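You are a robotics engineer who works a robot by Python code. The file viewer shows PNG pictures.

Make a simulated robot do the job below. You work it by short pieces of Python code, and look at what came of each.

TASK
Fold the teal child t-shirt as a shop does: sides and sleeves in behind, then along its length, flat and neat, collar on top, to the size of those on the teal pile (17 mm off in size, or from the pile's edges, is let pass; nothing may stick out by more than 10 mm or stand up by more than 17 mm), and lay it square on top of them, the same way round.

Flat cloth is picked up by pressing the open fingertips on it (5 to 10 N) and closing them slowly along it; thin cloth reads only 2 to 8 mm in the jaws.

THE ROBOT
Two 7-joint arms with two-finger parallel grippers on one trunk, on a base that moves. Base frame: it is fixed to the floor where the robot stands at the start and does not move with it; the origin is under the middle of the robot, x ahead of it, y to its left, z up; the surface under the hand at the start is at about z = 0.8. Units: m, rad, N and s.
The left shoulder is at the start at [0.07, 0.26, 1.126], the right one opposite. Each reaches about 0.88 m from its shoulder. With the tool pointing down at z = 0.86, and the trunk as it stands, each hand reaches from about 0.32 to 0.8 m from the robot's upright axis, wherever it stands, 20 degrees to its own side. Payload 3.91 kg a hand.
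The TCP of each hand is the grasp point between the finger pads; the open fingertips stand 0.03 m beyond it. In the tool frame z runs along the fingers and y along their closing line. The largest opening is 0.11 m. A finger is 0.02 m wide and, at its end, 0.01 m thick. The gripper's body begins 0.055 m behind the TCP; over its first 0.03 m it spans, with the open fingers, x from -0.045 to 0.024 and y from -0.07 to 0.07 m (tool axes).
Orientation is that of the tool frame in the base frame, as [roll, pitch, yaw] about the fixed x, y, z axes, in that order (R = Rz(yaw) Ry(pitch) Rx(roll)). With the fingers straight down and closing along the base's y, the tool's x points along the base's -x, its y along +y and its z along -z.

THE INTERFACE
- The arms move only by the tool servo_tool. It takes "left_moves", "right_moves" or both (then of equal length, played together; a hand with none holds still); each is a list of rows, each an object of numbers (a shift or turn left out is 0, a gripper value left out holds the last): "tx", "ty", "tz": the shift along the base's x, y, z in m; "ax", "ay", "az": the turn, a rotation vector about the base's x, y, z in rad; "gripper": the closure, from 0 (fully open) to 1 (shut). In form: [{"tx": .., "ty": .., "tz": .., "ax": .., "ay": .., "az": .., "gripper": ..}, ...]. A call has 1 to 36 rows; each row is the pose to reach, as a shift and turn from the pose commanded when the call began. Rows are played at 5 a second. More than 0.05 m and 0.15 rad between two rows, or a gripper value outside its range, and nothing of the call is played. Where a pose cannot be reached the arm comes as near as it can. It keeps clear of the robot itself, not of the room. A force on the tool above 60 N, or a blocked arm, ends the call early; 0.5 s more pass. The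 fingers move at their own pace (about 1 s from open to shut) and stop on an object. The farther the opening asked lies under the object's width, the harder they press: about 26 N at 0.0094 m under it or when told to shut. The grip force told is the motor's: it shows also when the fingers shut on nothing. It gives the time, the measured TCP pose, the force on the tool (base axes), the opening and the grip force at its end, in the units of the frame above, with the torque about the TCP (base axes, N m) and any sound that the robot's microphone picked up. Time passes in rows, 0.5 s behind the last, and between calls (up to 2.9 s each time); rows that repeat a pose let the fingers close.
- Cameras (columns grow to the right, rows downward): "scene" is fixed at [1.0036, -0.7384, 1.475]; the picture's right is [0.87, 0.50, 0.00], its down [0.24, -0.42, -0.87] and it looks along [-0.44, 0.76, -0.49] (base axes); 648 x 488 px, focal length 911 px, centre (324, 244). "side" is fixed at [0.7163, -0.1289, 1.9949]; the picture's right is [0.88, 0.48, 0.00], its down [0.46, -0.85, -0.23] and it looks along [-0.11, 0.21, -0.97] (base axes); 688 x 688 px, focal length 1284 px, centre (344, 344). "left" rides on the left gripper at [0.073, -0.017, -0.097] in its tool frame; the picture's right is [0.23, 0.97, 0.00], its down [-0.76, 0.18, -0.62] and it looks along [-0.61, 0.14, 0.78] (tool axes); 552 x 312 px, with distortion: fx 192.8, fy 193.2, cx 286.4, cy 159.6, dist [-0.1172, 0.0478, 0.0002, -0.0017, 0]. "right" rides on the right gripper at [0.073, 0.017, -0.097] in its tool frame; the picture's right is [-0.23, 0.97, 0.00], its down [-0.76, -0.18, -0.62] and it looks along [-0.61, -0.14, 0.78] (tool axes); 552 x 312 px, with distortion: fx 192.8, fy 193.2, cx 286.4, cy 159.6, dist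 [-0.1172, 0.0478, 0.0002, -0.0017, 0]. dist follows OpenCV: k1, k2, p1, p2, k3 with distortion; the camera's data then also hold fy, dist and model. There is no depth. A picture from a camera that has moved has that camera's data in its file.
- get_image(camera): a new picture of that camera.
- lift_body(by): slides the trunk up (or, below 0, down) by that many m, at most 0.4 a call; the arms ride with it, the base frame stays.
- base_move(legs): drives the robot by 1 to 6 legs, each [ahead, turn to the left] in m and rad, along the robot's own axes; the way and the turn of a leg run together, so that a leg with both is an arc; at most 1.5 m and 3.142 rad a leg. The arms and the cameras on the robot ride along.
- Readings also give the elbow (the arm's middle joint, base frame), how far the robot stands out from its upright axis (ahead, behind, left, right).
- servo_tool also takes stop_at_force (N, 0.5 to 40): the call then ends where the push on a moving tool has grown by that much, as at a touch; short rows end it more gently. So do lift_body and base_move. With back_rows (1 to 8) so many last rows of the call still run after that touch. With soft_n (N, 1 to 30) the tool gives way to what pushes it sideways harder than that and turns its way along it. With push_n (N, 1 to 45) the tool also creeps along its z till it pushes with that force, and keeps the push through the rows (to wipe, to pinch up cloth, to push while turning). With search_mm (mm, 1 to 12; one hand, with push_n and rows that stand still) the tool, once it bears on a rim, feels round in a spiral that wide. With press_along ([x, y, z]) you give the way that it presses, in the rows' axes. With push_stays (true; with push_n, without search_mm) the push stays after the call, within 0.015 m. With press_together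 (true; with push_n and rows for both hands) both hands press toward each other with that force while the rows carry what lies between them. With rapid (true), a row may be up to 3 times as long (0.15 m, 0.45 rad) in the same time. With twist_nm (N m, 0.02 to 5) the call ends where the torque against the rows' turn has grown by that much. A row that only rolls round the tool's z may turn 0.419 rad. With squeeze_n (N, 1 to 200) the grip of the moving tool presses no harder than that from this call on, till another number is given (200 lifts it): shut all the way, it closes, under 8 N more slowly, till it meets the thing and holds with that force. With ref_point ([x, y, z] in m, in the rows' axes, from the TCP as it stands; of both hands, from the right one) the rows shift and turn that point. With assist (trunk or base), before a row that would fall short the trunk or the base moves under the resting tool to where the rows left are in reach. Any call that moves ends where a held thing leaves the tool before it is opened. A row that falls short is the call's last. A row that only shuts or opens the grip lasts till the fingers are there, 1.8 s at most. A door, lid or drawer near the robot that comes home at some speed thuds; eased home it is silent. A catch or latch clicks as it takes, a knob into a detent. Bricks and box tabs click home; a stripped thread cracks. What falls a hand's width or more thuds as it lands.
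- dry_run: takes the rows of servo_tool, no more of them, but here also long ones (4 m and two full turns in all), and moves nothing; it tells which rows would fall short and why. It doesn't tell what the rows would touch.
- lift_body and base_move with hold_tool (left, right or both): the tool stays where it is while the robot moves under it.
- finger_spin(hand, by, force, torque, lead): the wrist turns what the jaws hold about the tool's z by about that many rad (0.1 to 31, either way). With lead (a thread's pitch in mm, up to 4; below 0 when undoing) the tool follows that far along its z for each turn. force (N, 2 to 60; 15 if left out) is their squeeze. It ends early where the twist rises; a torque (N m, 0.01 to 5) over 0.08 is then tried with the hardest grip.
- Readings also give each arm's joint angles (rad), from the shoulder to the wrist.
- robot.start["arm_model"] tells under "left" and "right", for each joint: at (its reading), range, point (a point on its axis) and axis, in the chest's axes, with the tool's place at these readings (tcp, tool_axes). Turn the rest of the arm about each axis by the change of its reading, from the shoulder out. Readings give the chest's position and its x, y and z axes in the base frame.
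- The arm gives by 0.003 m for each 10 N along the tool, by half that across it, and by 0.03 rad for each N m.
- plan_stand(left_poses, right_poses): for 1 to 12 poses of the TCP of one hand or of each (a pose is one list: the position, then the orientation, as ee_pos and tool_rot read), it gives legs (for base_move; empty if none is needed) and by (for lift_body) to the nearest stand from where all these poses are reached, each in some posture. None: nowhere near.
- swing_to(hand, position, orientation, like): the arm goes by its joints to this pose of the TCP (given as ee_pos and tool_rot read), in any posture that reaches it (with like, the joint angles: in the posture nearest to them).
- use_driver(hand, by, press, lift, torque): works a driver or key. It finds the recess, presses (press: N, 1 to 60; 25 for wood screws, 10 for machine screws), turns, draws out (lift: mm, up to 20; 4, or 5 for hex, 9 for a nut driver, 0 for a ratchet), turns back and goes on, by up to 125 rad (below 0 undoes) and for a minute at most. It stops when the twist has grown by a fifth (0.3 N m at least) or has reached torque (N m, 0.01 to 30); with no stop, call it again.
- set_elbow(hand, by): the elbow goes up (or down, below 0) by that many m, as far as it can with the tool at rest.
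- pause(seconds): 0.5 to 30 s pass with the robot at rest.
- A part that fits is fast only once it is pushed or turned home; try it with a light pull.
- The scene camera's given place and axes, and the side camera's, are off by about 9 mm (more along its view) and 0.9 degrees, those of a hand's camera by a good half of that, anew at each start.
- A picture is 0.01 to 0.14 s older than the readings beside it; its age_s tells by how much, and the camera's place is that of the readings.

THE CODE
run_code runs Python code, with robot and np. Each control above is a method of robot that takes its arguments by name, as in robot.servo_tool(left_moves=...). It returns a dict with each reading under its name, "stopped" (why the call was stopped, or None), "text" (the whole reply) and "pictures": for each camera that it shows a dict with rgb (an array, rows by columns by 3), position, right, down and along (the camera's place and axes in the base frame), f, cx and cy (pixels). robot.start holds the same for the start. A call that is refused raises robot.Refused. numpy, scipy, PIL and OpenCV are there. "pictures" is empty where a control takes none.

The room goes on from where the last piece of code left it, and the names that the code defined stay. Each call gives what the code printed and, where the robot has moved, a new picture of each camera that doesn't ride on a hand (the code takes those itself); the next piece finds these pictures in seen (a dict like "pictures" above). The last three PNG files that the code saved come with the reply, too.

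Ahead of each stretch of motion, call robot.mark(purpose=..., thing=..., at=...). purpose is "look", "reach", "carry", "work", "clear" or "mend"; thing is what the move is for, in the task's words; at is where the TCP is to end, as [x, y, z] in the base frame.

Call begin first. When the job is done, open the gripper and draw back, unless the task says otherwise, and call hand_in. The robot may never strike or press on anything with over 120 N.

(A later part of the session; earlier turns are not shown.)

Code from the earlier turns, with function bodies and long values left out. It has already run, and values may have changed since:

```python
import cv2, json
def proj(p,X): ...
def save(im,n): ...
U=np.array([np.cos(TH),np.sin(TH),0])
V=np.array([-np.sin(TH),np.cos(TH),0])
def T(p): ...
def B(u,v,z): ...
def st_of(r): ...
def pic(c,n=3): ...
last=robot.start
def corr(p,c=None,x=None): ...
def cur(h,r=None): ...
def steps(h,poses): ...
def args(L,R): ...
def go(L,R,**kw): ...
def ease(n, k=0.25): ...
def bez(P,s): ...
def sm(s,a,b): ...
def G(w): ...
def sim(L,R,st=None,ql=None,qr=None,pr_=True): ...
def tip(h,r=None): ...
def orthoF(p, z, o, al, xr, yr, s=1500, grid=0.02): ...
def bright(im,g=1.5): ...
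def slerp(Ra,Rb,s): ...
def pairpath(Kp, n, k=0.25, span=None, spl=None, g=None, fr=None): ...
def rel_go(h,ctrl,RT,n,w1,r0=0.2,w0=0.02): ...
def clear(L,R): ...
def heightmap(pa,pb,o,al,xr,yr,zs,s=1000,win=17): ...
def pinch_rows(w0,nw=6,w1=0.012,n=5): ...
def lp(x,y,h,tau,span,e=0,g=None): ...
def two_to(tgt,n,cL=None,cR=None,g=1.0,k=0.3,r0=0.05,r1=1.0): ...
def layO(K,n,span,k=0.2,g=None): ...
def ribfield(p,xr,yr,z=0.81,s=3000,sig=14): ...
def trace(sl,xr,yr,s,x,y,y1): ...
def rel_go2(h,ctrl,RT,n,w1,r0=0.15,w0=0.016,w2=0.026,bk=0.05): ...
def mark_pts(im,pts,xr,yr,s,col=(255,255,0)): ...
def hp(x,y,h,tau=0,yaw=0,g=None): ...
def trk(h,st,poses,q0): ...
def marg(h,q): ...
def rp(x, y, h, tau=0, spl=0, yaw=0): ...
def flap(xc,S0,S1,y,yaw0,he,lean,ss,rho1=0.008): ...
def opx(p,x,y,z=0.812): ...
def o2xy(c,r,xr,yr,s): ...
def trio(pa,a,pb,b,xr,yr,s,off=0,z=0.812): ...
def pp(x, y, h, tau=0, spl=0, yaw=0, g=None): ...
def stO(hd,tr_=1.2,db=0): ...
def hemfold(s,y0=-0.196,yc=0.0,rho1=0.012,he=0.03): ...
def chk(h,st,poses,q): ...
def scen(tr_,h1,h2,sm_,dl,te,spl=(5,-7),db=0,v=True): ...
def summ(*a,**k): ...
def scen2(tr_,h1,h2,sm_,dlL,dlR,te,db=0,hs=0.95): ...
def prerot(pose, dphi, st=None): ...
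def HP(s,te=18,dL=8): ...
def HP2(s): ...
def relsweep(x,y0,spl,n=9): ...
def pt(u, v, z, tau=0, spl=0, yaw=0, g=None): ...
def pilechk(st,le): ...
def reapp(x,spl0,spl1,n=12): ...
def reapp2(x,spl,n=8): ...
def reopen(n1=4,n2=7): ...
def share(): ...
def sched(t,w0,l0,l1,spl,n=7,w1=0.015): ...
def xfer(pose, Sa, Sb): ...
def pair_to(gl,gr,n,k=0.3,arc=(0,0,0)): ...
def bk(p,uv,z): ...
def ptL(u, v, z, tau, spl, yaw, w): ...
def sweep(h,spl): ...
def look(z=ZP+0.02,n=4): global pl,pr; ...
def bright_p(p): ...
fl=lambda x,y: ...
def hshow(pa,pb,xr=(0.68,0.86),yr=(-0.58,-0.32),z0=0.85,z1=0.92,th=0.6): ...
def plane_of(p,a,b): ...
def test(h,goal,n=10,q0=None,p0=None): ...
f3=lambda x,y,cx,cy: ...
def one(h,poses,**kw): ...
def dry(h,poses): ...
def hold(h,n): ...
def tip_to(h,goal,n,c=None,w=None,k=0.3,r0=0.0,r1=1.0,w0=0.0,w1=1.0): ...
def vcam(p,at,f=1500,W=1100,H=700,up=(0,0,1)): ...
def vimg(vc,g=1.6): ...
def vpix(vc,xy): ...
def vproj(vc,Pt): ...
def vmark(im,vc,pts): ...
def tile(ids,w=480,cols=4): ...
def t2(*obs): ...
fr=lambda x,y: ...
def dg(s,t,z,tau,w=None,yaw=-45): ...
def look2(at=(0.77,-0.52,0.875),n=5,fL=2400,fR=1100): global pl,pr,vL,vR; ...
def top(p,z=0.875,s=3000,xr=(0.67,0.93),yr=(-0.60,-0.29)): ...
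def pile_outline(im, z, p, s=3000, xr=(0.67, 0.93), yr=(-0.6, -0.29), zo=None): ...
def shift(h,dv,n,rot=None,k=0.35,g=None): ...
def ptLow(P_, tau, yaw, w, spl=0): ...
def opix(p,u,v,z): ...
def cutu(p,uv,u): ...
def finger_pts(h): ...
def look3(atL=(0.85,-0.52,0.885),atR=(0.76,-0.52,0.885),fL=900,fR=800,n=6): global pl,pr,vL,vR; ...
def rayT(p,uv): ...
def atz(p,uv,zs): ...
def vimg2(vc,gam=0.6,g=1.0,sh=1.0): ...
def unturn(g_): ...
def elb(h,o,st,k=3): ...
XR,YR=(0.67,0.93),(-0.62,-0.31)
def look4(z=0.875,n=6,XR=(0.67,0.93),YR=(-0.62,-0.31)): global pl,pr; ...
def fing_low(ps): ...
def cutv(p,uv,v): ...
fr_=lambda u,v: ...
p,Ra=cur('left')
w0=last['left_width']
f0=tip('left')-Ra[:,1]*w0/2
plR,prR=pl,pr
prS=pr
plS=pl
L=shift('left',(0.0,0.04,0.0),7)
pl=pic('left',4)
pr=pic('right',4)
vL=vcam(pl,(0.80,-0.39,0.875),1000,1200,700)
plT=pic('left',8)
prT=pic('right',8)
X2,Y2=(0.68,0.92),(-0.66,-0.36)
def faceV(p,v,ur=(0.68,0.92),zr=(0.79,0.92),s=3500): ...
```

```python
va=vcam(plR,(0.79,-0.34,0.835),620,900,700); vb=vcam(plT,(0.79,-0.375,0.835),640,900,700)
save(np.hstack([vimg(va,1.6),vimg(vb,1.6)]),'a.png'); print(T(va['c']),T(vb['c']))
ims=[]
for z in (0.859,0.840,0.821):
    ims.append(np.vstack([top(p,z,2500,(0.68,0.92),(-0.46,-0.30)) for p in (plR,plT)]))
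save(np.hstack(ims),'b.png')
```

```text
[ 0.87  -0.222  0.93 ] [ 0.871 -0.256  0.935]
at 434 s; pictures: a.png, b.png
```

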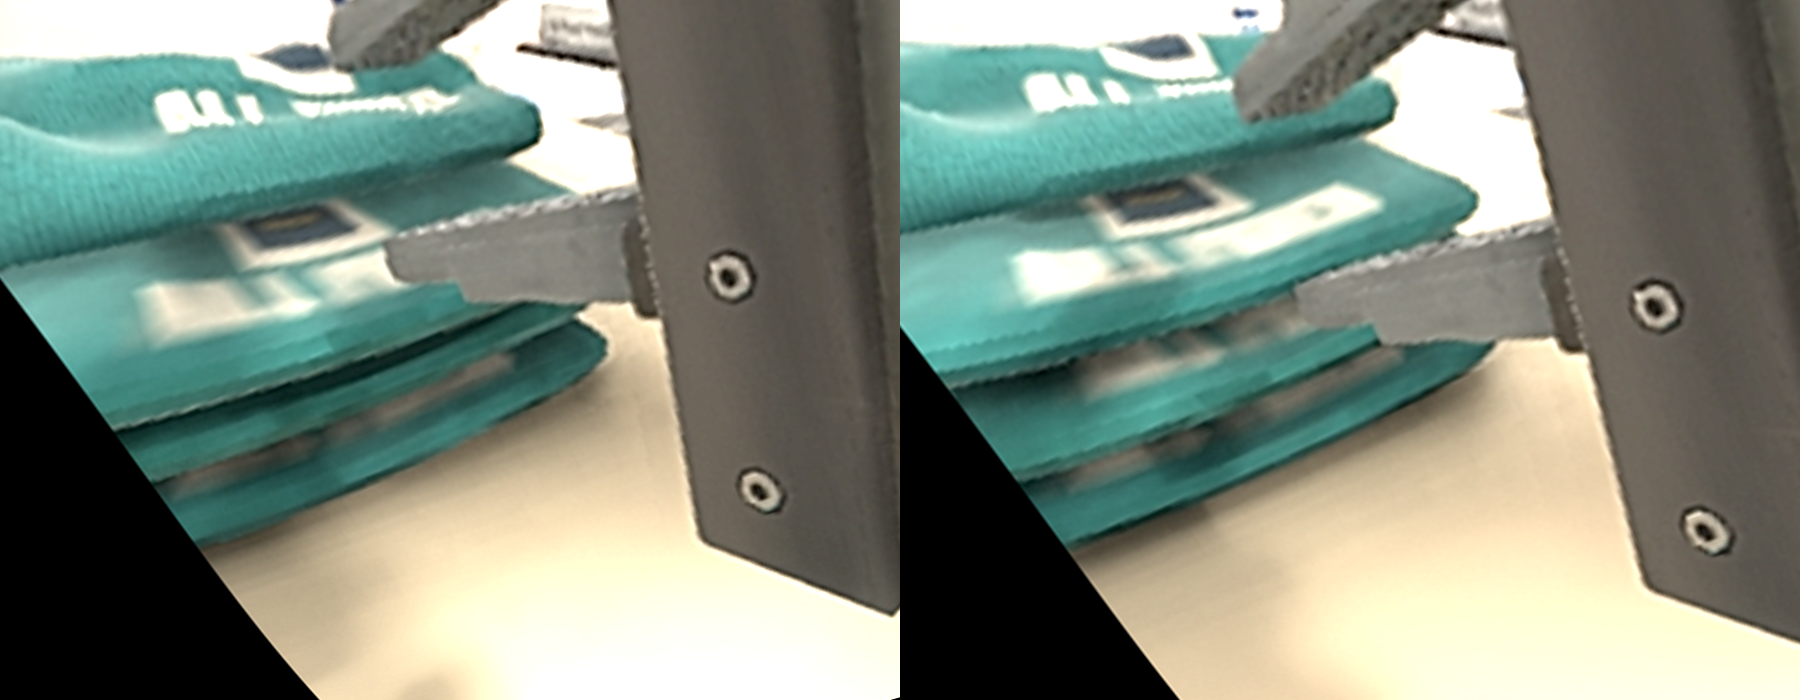

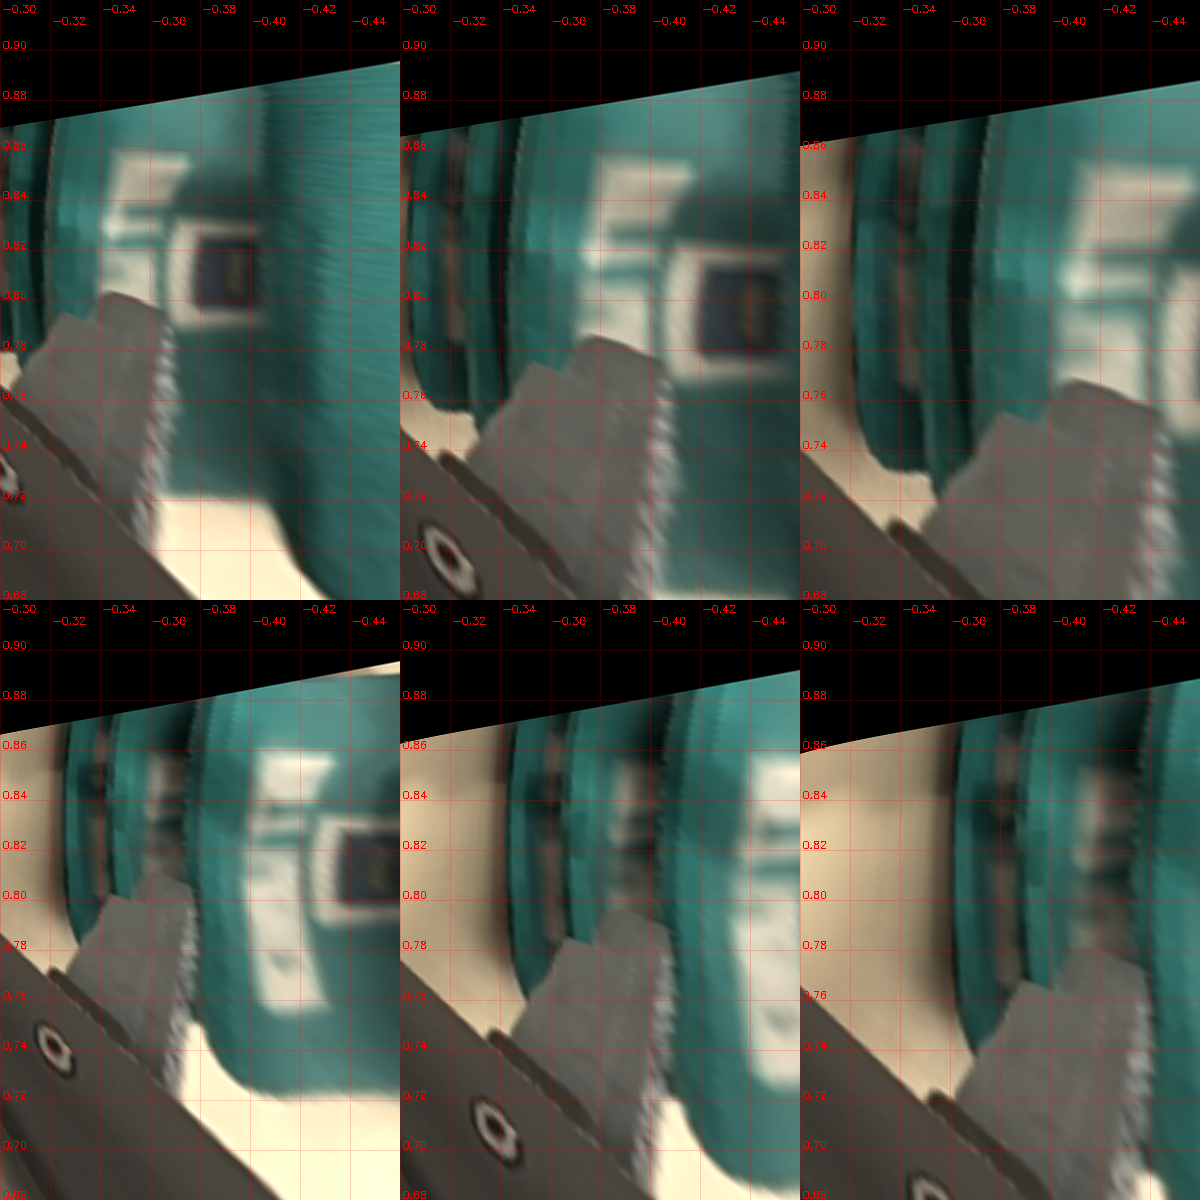

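```python
p,Ra=cur('left'); w0=last['left_width']; f0=tip('left')-Ra[:,1]*w0/2; print(f0)
L=[]
for s in ease(10,0.3):
    x=bez([f0,f0+[0,0.002,0.035],np.array([0.80,-0.425,0.905]),np.array([0.80,-0.439,0.880])],s); L.append(ptL(*x,60-20*s,0,1.5,0.034-0.007*s))
print(np.array([l[0]+l[1][:,2]*0.03-l[1][:,1]*(1-l[2])*0.055 for l in L]).round(4),min(clear(L,hold('right',10)))); t=dry('left',L); print(t)
if t=='every row is in reach':
    robot.mark(purpose='reach',thing='fold end of the teal t-shirt',at=B(*L[-1][0]).tolist())
    r=one('left',L)
    if r['stopped'] is None:
        r=one('left',shift('left',(0,0,-0.013),6,k=0.01),stop_at_force=1.5)
    p,Ra=cur('left'); print('inner edge',(tip('left')-Ra[:,1]*last['left_width']/2).round(4))
    pl=pic('left',6); pr=pic('right',4); vL=vcam(pl,(0.80,-0.45,0.875),1000,1200,700); save(vimg(vL,1.3),'a.png')
    X2,Y2=(0.68,0.92),(-0.68,-0.32); save(np.hstack([top(p,0.875,2500,X2,Y2) for p in (prT,pr)]),'b.png')
```

```text
[ 0.8   -0.366  0.868]
[[ 0.8   -0.366  0.872]
 [ 0.8   -0.368  0.879]
 [ 0.8   -0.374  0.887]
 [ 0.8   -0.384  0.893]
 [ 0.8   -0.397  0.896]
 [ 0.8   -0.41   0.896]
 [ 0.8   -0.423  0.893]
 [ 0.8   -0.432  0.887]
 [ 0.8   -0.437  0.882]
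 [ 0.8   -0.439  0.88 ]] 0.12
every row is in reach
t=436.0 stopped=None stand [ 0.343 -0.245 -0.255  1.2  ]
  left T [ 0.8   -0.43   0.912] rot [2.444, -0.007, 0.243] F [0.0, -0.4, 0.3] w 0.028 g 0.1 q [ 1.54  0.25 -1.84  1.87 -0.62 -0.29  0.17]
  right T [ 0.796 -0.562  1.038] rot [-2.796, -0.068, 0.049] F [0.0, -1.0, -1.1] w 0.1084 g 0.1 q [ 2.09  0.64 -2.09  1.92 -0.88  0.39 -0.32]
t=437.8 stopped=stopped in row 6 (left hand): the force on the tool changed by as much as was asked; the commanded pose now lies on the row's line, as far along as the tool got stand [ 0.343 -0.245 -0.255  1.2  ]
  left T [ 0.799 -0.431  0.902] rot [2.444, -0.007, 0.243] F [0.0, -0.3, 0.2] w 0.028 g 0.1 q [ 1.53  0.25 -1.87  1.86 -0.59 -0.3   0.16]
  right T [ 0.796 -0.562  1.038] rot [-2.796, -0.068, 0.049] F [0.0, -1.1, -1.0] w 0.1084 g 0.1 q [ 2.09  0.65 -2.09  1.92 -0.88  0.38 -0.32]
inner edge [ 0.799 -0.439  0.87 ]
at 438 s; pictures: scene, side, a.png, b.png
```

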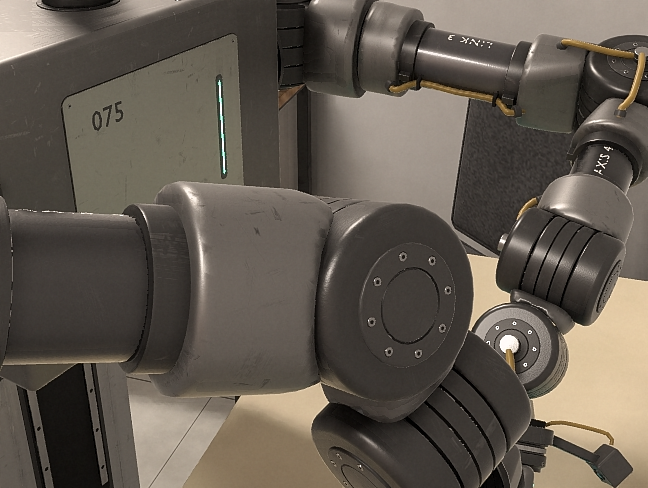

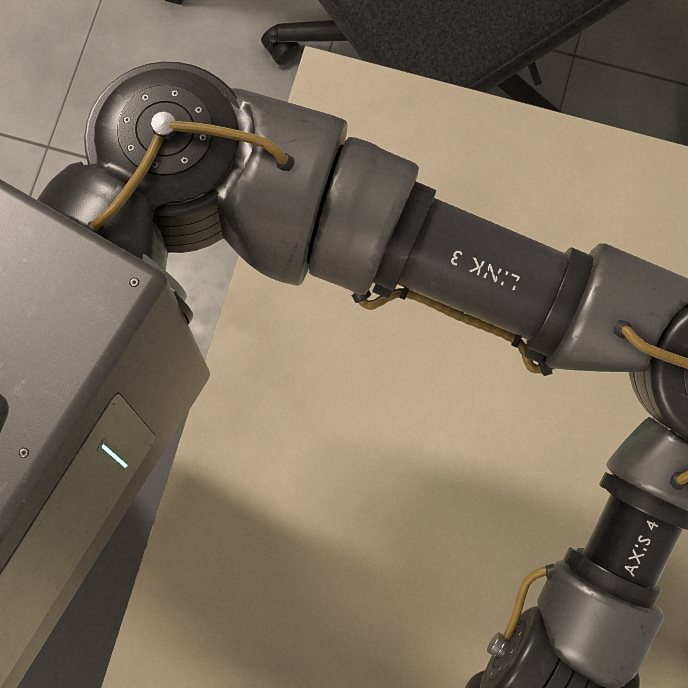

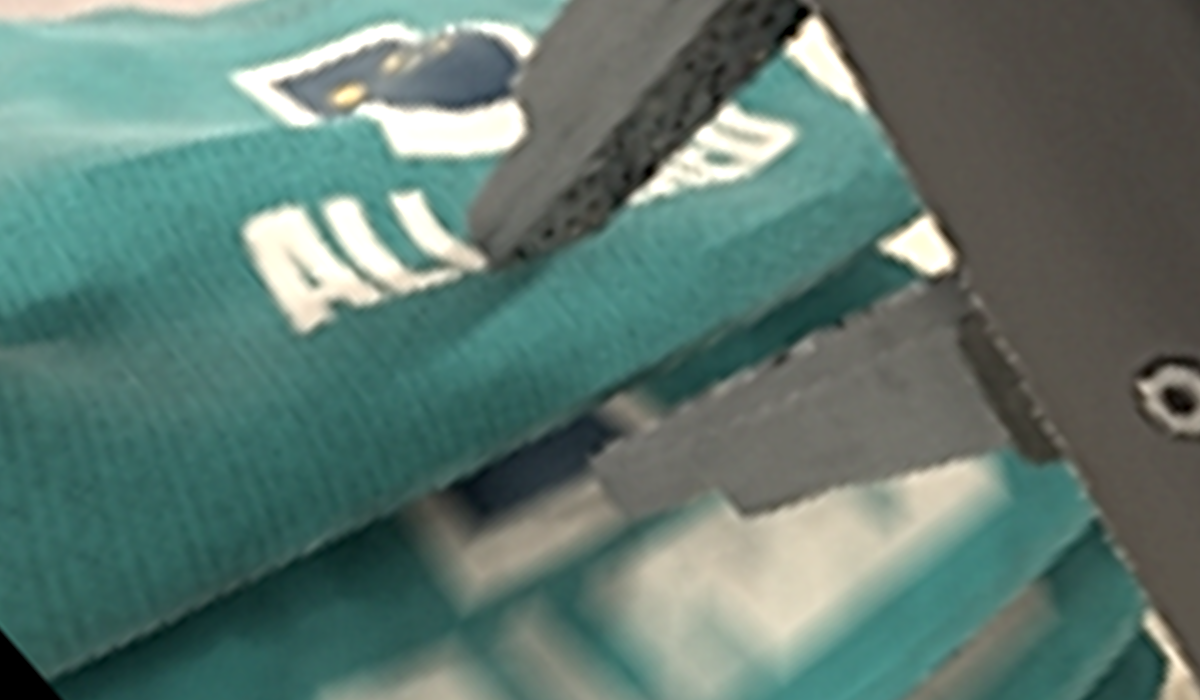

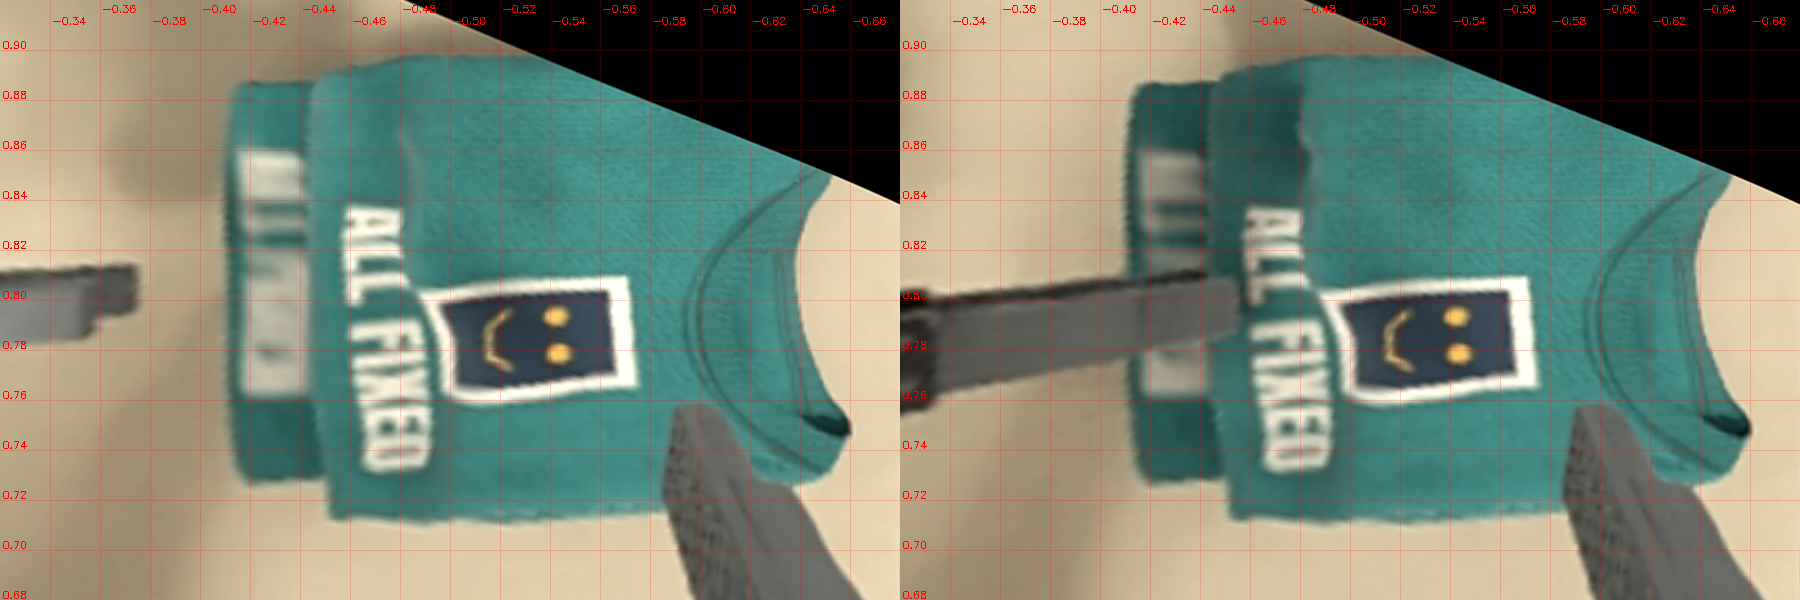

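```python
L=[]
for s,w in zip(ease(4,0.4),(0.032,0.033,0.033,0.033)): L.append(ptL(0.7995,-0.439-0.016*s,0.872,40,0,1.5,w))
for w in (0.025,0.018,0.011): L.append(ptL(0.7995,-0.455,0.8725,40,0,1.5,w))
g_=ptL(0.7995,-0.455,0.873,40,0,1.5,0.005); L+=[(g_[0],g_[1],1.0)]*3
print(dry('left',L))
r=one('left',L); print(tip('left'))
pl=pic('left',6); pr=pic('right',4); vL=vcam(pl,(0.80,-0.45,0.875),1000,1200,700); save(vimg(vL,1.3),'a.png')
save(np.hstack([top(p,0.875,2500,X2,Y2) for p in (prT,pr)]),'b.png')
```

```text
every row is in reach
t=439.9 stopped=None stand [ 0.343 -0.245 -0.255  1.2  ]
  left T [ 0.799 -0.438  0.898] rot [2.438, 0.002, 0.243] F [0.2, -0.7, 1.3] w 0.0048 g 25.9 q [ 1.52  0.23 -1.87  1.83 -0.58 -0.29  0.15]
  right T [ 0.796 -0.562  1.038] rot [-2.796, -0.068, 0.049] F [0.2, -1.2, -1.0] w 0.1084 g 0.0 q [ 2.09  0.65 -2.09  1.92 -0.88  0.38 -0.32]
[ 0.8   -0.457  0.875]
at 441 s; pictures: scene, side, a.png, b.png
```

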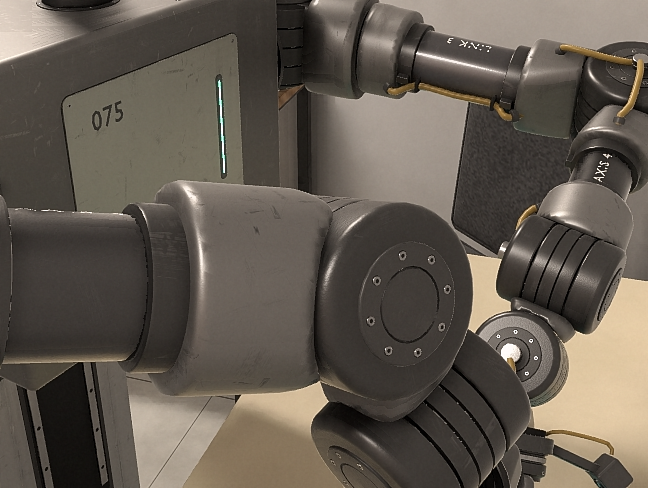

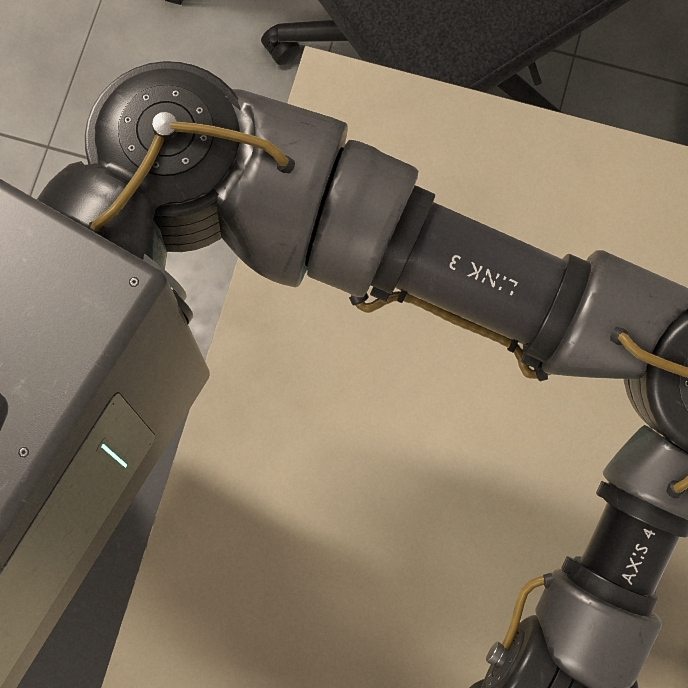

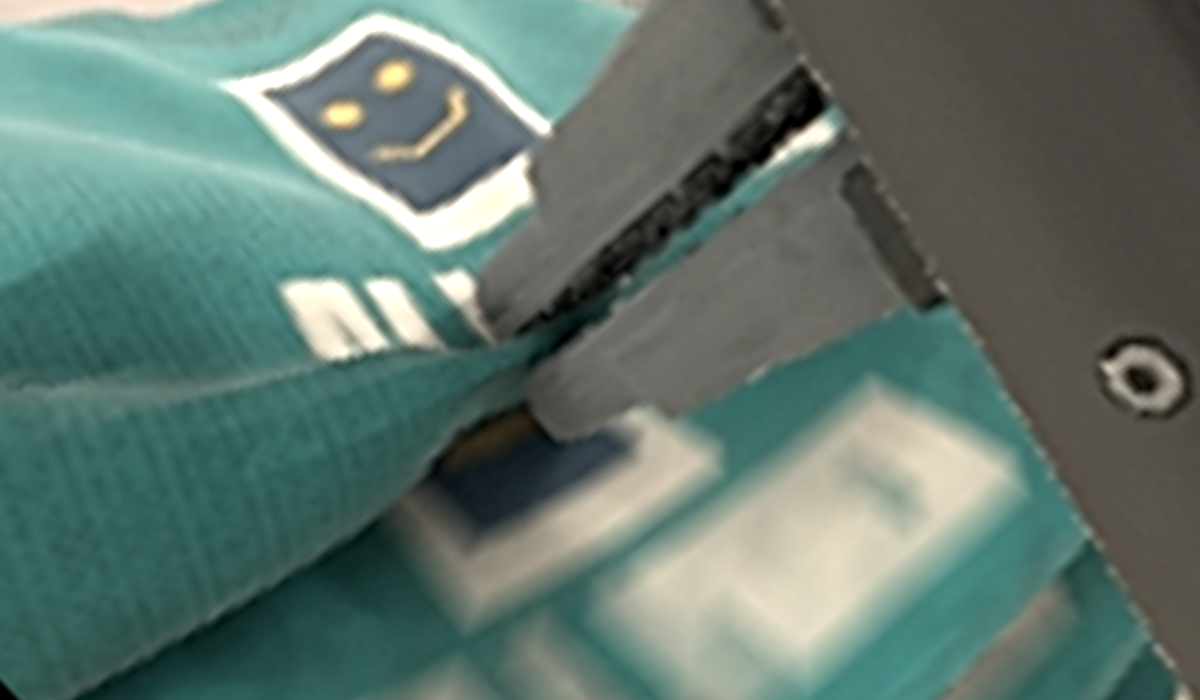

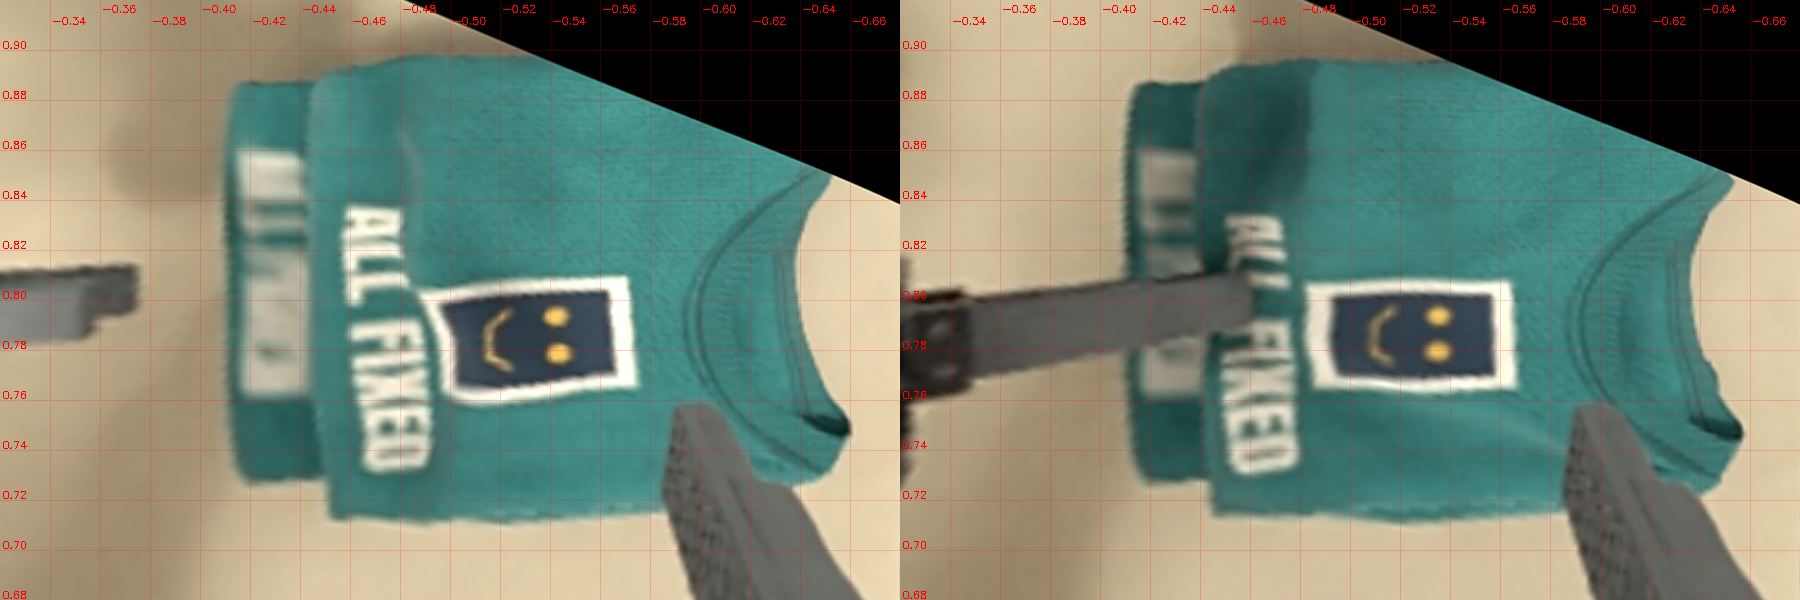

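```python
prU=pr; t0=tip('left'); L=[]
for s in ease(10,0.3):
    g_=pt(*(t0+np.array([0.003*s,0.050*s,0.007*sm(s,0,0.3)])),40+15*s,0,1.5); L.append((g_[0],g_[1],1.0))
print(dry('left',L))
robot.mark(purpose='mend',thing='draw the teal t-shirt square onto the pile',at=B(*L[-1][0]).tolist())
r=one('left',L); print(tip('left'))
pl=pic('left',6); pr=pic('right',6); vL=vcam(pl,(0.79,-0.40,0.855),700,1200,800); save(vimg(vL,1.4),'a.png')
save(np.hstack([top(p,0.875,2500,X2,Y2) for p in (prU,pr)]),'b.png')
```

```text
every row is in reach
t=445.8 stopped=None stand [ 0.343 -0.245 -0.255  1.201]
  left T [ 0.802 -0.383  0.899] rot [2.185, -0.005, 0.241] F [0.1, -0.6, 0.6] w 0.0045 g 26.5 q [ 1.36  0.5  -1.87  1.98 -0.26 -0.32 -0.18]
  right T [ 0.796 -0.562  1.039] rot [-2.796, -0.07, 0.049] F [0.4, -0.8, -1.0] w 0.1084 g 0.1 q [ 2.09  0.65 -2.09  1.92 -0.88  0.38 -0.32]
[ 0.803 -0.407  0.882]
at 446 s; pictures: scene, side, a.png, b.png
```

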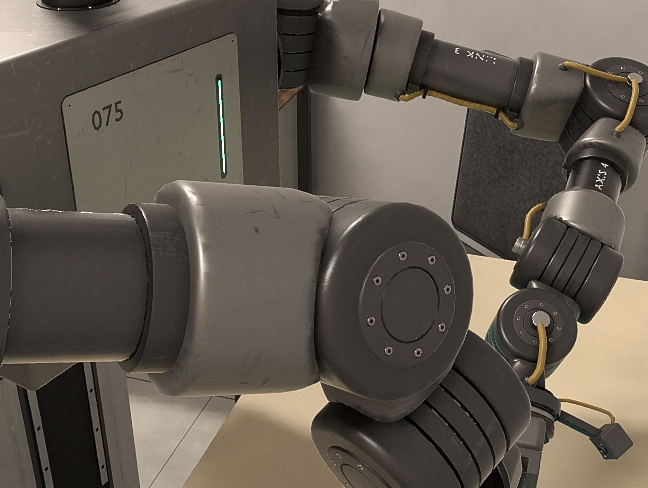

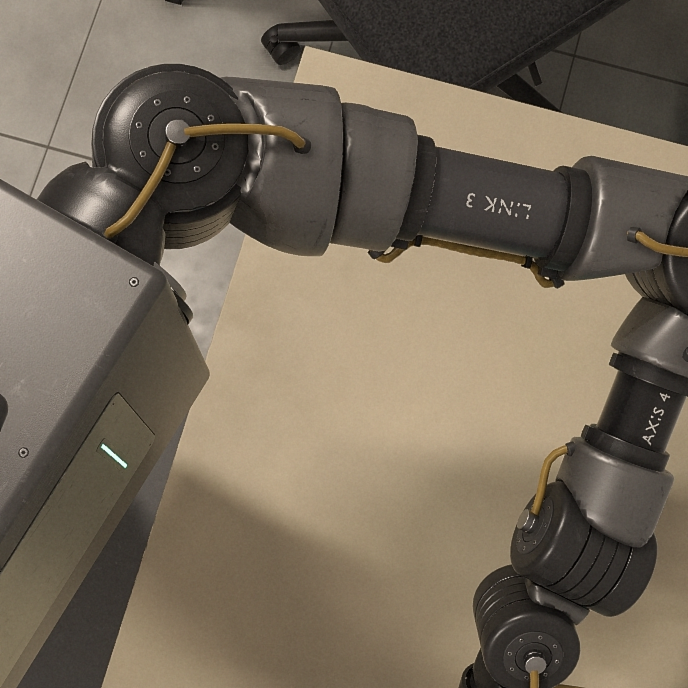

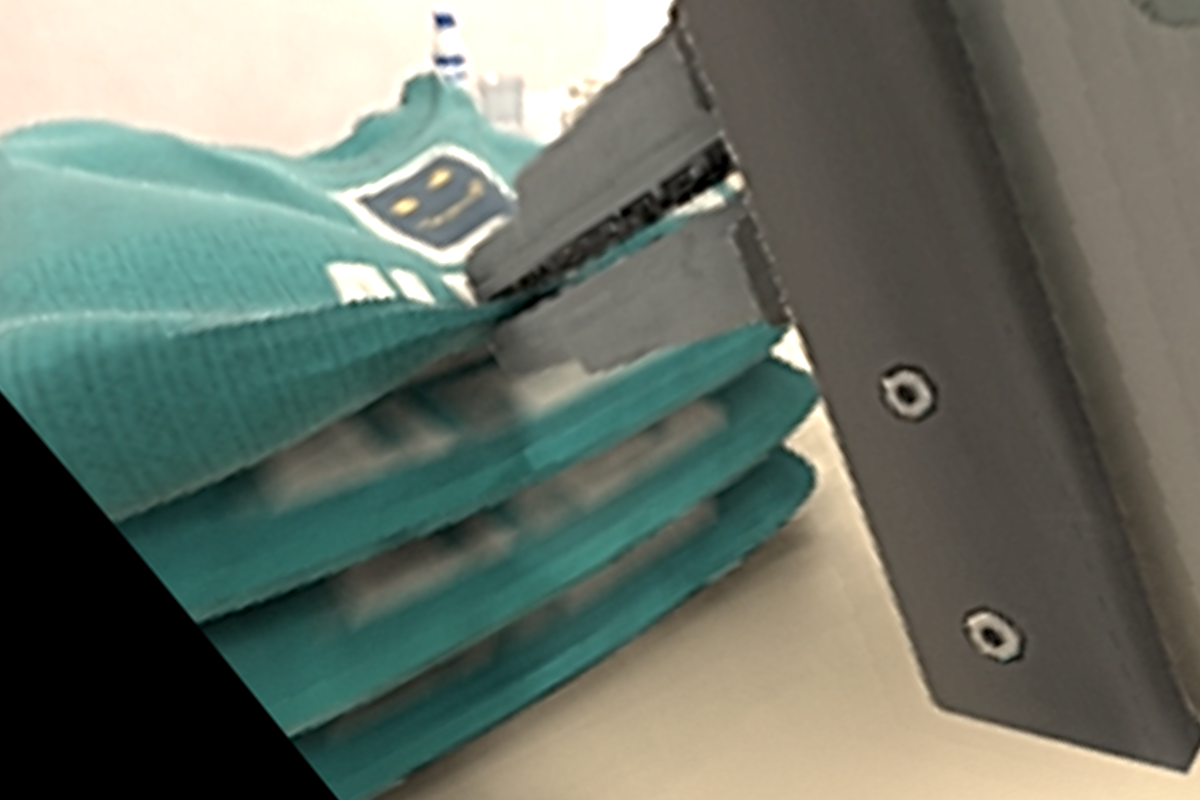

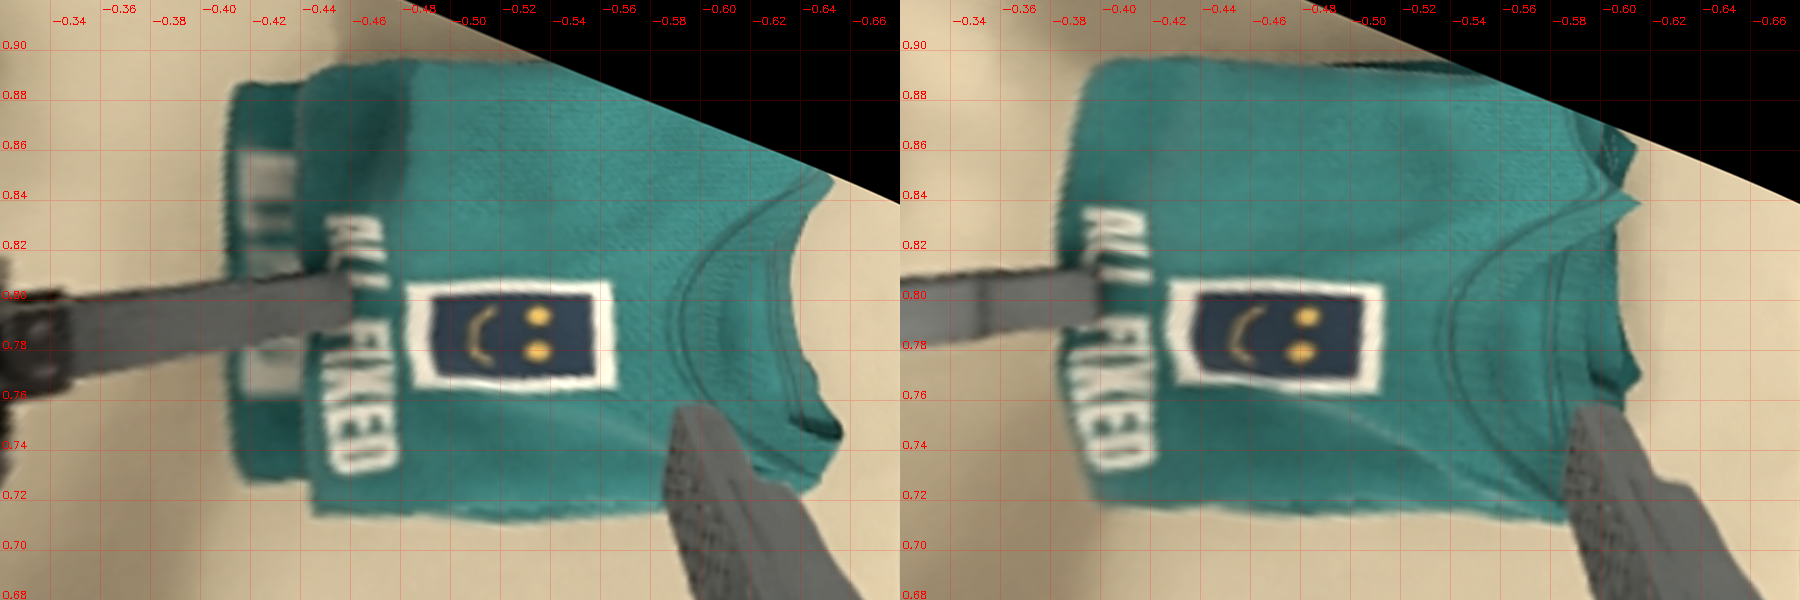

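```python
prV=pic('right',20); plV=pic('left',6)
def sharp(p,g=1.5,k=1.0):
    q=dict(p); s=p['rgb'].astype(np.float32); s=s+k*(s-cv2.GaussianBlur(s,(0,0),1.3)); q['rgb']=np.clip(s*g,0,255).astype(np.uint8); return q
save(orthoF(sharp(prV,1.7),0.872,(0,0),0,(0.70,0.90),(-0.65,-0.52),6000,0.01),'a.png'); print(T(corr(prV)['position']))
```

```text
[ 0.851 -0.622  1.126]
at 446 s; pictures: a.png
```

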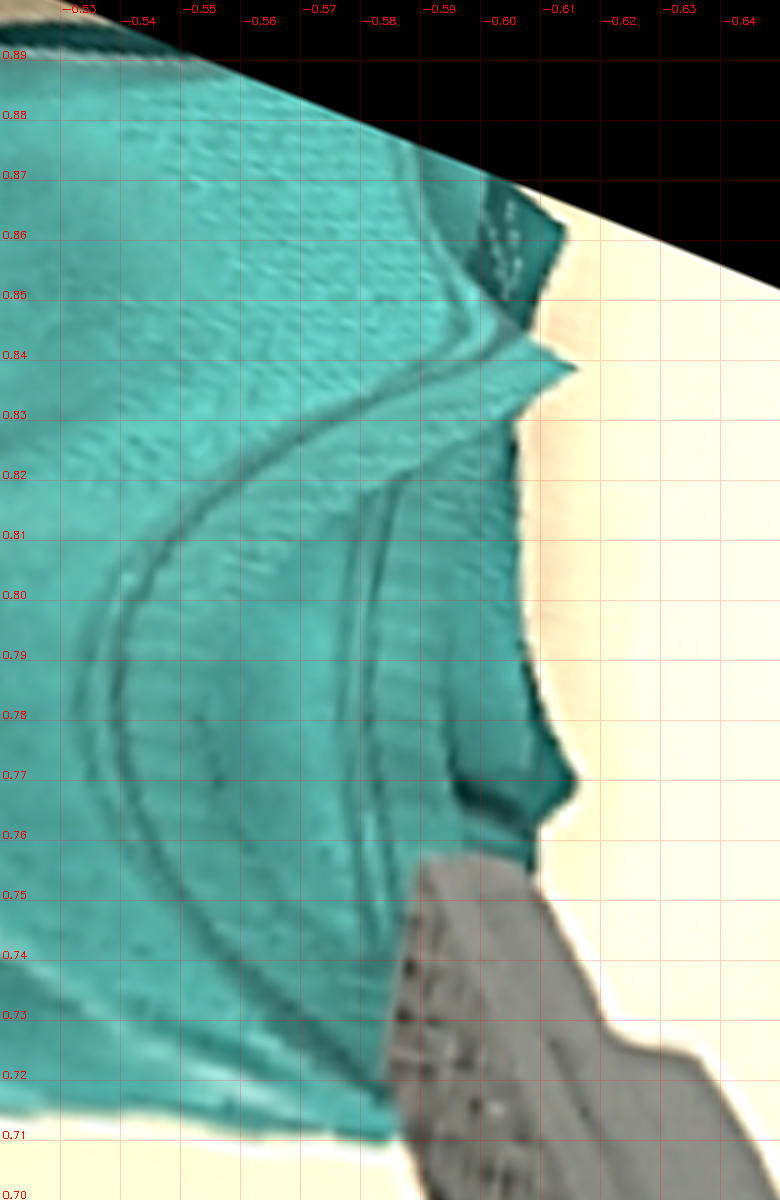

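```python
t0=tip('left'); L=[]
for s in ease(4,0.4):
    g_=pt(*(t0+np.array([0.003*s,0.014*s,0.0])),55+5*s,0,1.5); L.append((g_[0],g_[1],1.0))
L.append(L[-1]); Rm=L[-1][1]; f=L[-1][0]+Rm[:,2]*0.03-Rm[:,1]*0.0023
for w in (0.012,0.021): L.append(ptL(*f,60,0,1.5,w))
gl=pt(0.815,-0.255,0.915,52,0,1.5); ta=L[-1][0]+Rm[:,2]*0.03; tb=gl[0]+gl[1][:,2]*0.03
for s in ease(11,0.3):
    x=bez([ta,ta+[0,0.06,0.0],tb],s); R1=slerp(Rm,gl[1],s); L.append((x-R1[:,2]*0.03,R1,G(0.021+0.07*sm(s,0.45,1))))
gr=pt(0.812,-0.652,0.90,0,0,-88.5)
R=hold('right',4)+tip_to('right',gr,14,c=[(0.805,-0.63,1.0)],w=0.058,k=0.25); R=[(a,b,c if c is not None else 0.0) for a,b,c in R]
print(len(L),len(R),steps('left',L),steps('right',R),min(clear(L,R))); st=st_of(last); a,b=sim(L,R); print(elb('left',a,st)[::4].round(2).tolist(),elb('right',b,st)[::4].round(2).tolist())
t=robot.dry_run(**args(L,R))['text']; print(t)
if t=='every row is in reach' and steps('right',R)[1]<0.15:
    robot.mark(purpose='mend',thing='set the teal t-shirt down and go behind the displaced pile',at=B(*gr[0]).tolist())
    r=go(L,R)
    pl=pic('left',6); pr=pic('right',6); vL=vcam(pl,(0.80,-0.40,0.85),1000,1200,700); vR=vcam(pr,(0.81,-0.60,0.85),800,1200,800); save(vimg(vL,1.4),'a.png'); save(vimg(vR,1.4),'b.png')
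```

```text
18 18 (np.float64(0.018852323788349962), 0.030890783221138477) (np.float64(0.015804242288615333), 0.12781211008617638) 0.184
Lerr 0.0 Rerr 0.0 armdist 0.229 q end [ 1.16  0.94 -1.42  2.19 -0.64 -0.14 -0.27] [ 1.82  0.56 -2.05  1.64 -1.21  0.19  0.79]
[[0.84, 0.07, 1.11], [0.82, 0.1, 1.07], [0.81, 0.1, 1.06], [0.79, 0.16, 1.08], [0.77, 0.21, 1.11]] [[0.57, -0.79, 1.33], [0.57, -0.8, 1.31], [0.57, -0.8, 1.31], [0.59, -0.79, 1.3], [0.62, -0.77, 1.27]]
every row is in reach
t=450.1 stopped=None stand [ 0.343 -0.245 -0.255  1.201]
  left T [ 0.814 -0.231  0.934] rot [2.234, 0.003, 0.241] F [0.1, -0.7, 0.2] w 0.0899 g 0.1 q [ 1.48  0.92 -1.9   2.2  -0.36 -0.13 -0.24]
  right T [ 0.812 -0.652  0.93 ] rot [-3.136, 0.002, -1.328] F [0.2, -0.5, -0.6] w 0.0574 g 0.1 q [ 1.88  0.54 -2.17  1.67 -1.11  0.22  0.82]
at 450 s; pictures: scene, side, a.png, b.png
```

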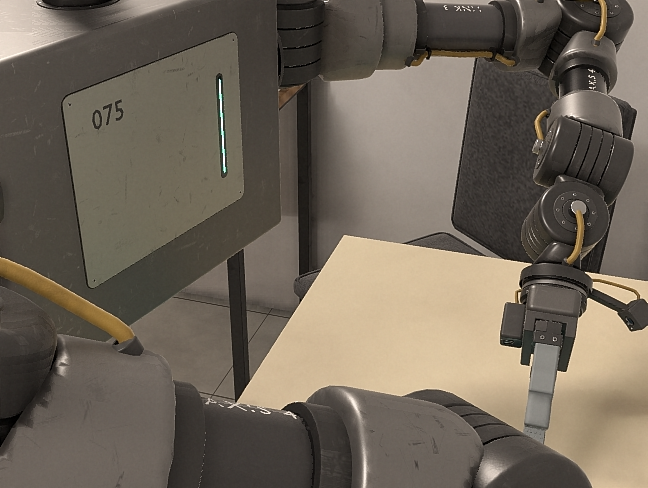

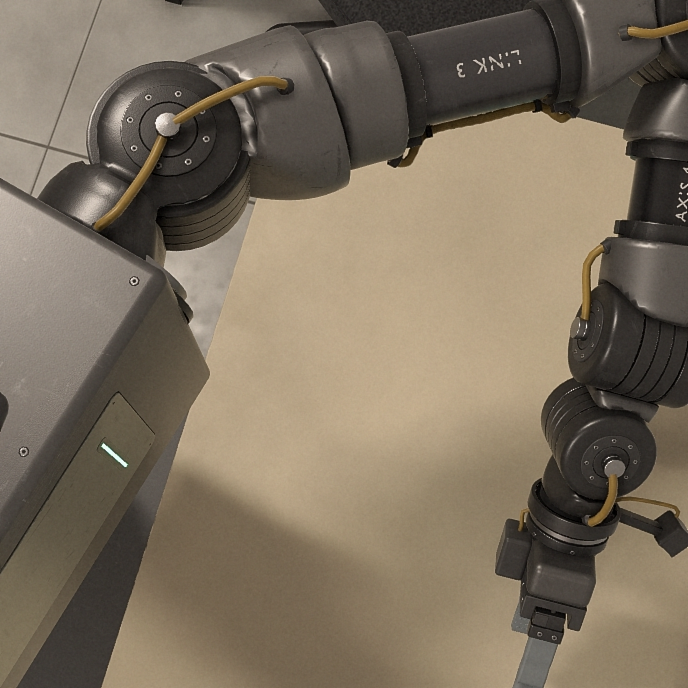

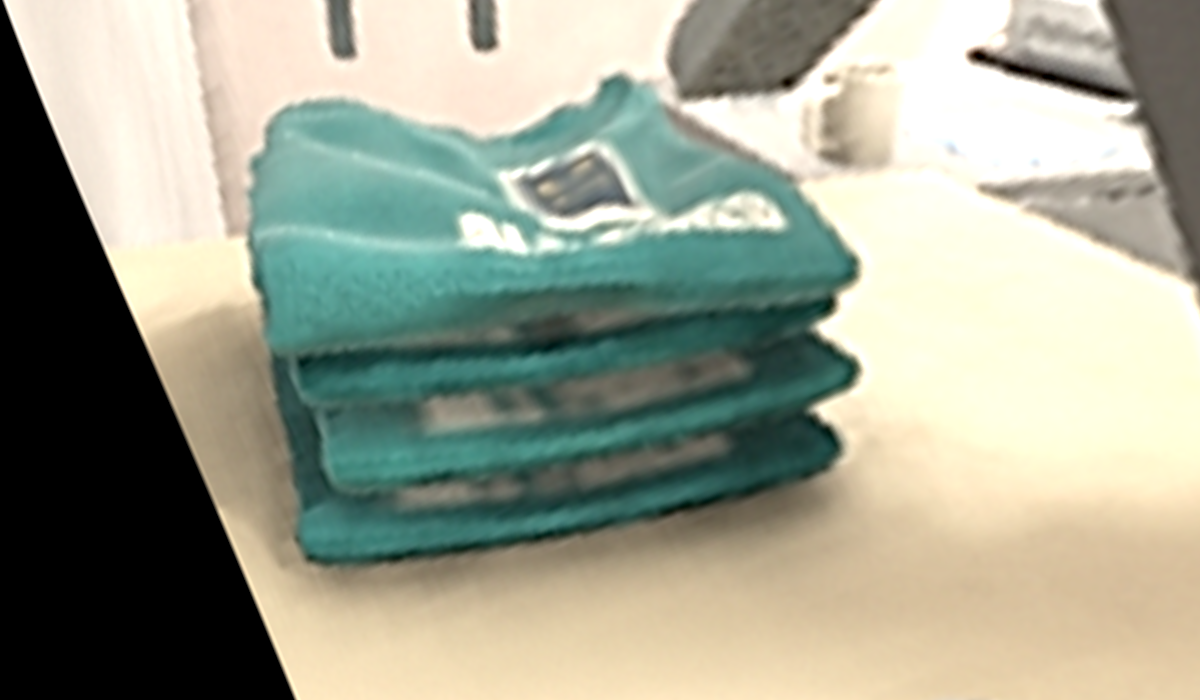

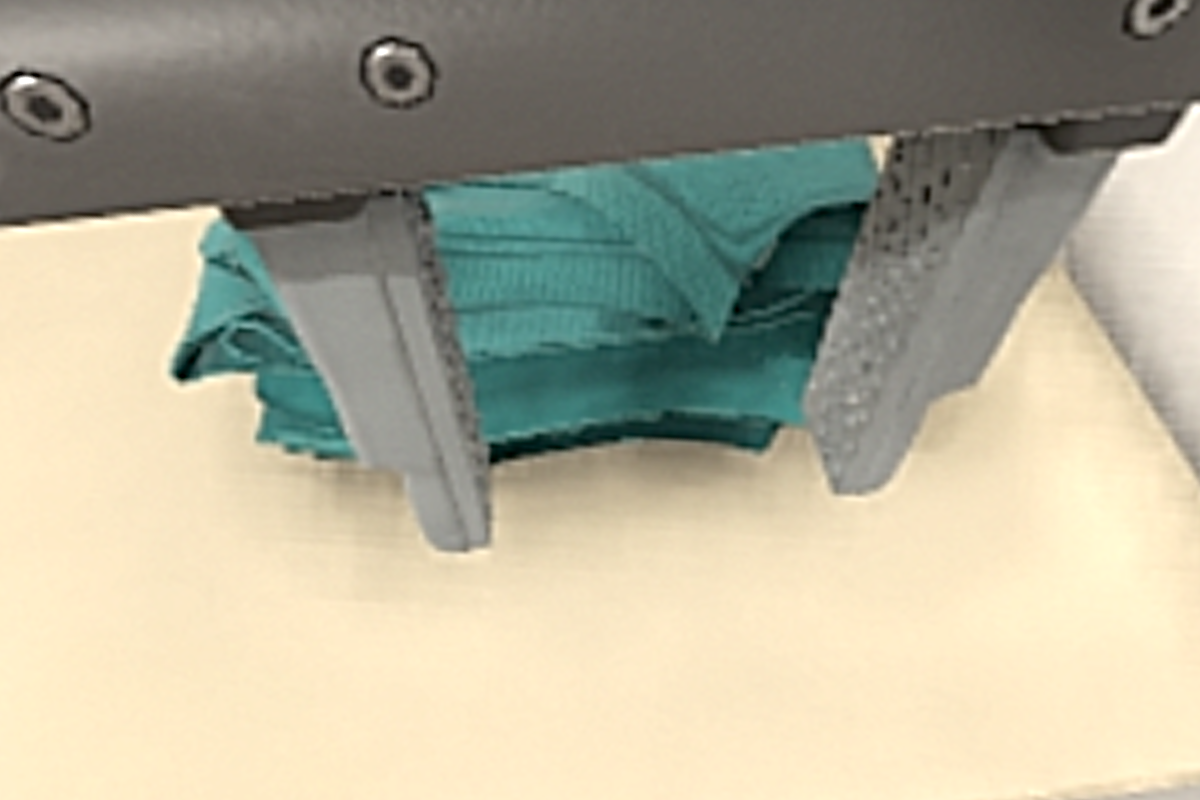

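```python
plW=pic('left',10)
t0=tip('right'); p,Rm=cur('right'); R=[]
for s in ease(8,0.3):
    x=bez([t0,np.array([0.812,-0.652,0.811]),np.array([0.812,-0.648,0.811]),np.array([0.812,-0.634,0.811])],s); R.append((x-Rm[:,2]*0.03,Rm,None))
for s in ease(9,0.2):
    x=np.array([0.812,-0.634+0.044*s,0.811]); R.append((x-Rm[:,2]*0.03,Rm,None))
print(steps('right',R),min(x[0][2] for x in R)-0.03); t=dry('right',R); print(t)
def pileview(ps):
    ims=[]
    for p in ps:
        vc=vcam(p,(0.80,-0.37,0.85),1150,900,650); ims.append(vimg(vc,1.5))
    return np.hstack(ims)
def edges(ps):
    return np.vstack([np.hstack([top(p,z,2500,(0.70,0.91),(-0.43,-0.29)) for z in (0.859,0.840,0.821)]) for p in ps])
if t=='every row is in reach':
    robot.mark(purpose='mend',thing='push the teal pile back to its place',at=B(0.812,-0.565,0.841).tolist())
    r=one('right',R); print(tip('right'))
    pl=pic('left',8); pr=pic('right',6); vR=vcam(pr,(0.81,-0.57,0.85),600,1200,800); save(pileview([plW,pl]),'a.png'); save(edges([plW,pl]),'b.png'); save(vimg(vR,1.4),'c.png')
```

```text
(np.float64(0.025195780707744087), 0.0) 0.8109994708355686
every row is in reach
t=453.9 stopped=None stand [ 0.343 -0.245 -0.255  1.204]
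  left T [ 0.814 -0.231  0.934] rot [2.236, 0.003, 0.241] F [-0.2, -0.4, 0.3] w 0.0899 g 0.0 q [ 1.48  0.92 -1.9   2.2  -0.35 -0.13 -0.25]
  right T [ 0.811 -0.59   0.841] rot [-3.136, 0.002, -1.327] F [0.9, -1.3, -0.1] w 0.0574 g 0.2 q [ 1.68  0.42 -2.15  1.64 -1.03  0.06  0.93]
[ 0.812 -0.59   0.811]
at 454 s; pictures: scene, side, a.png, b.png, c.png
```

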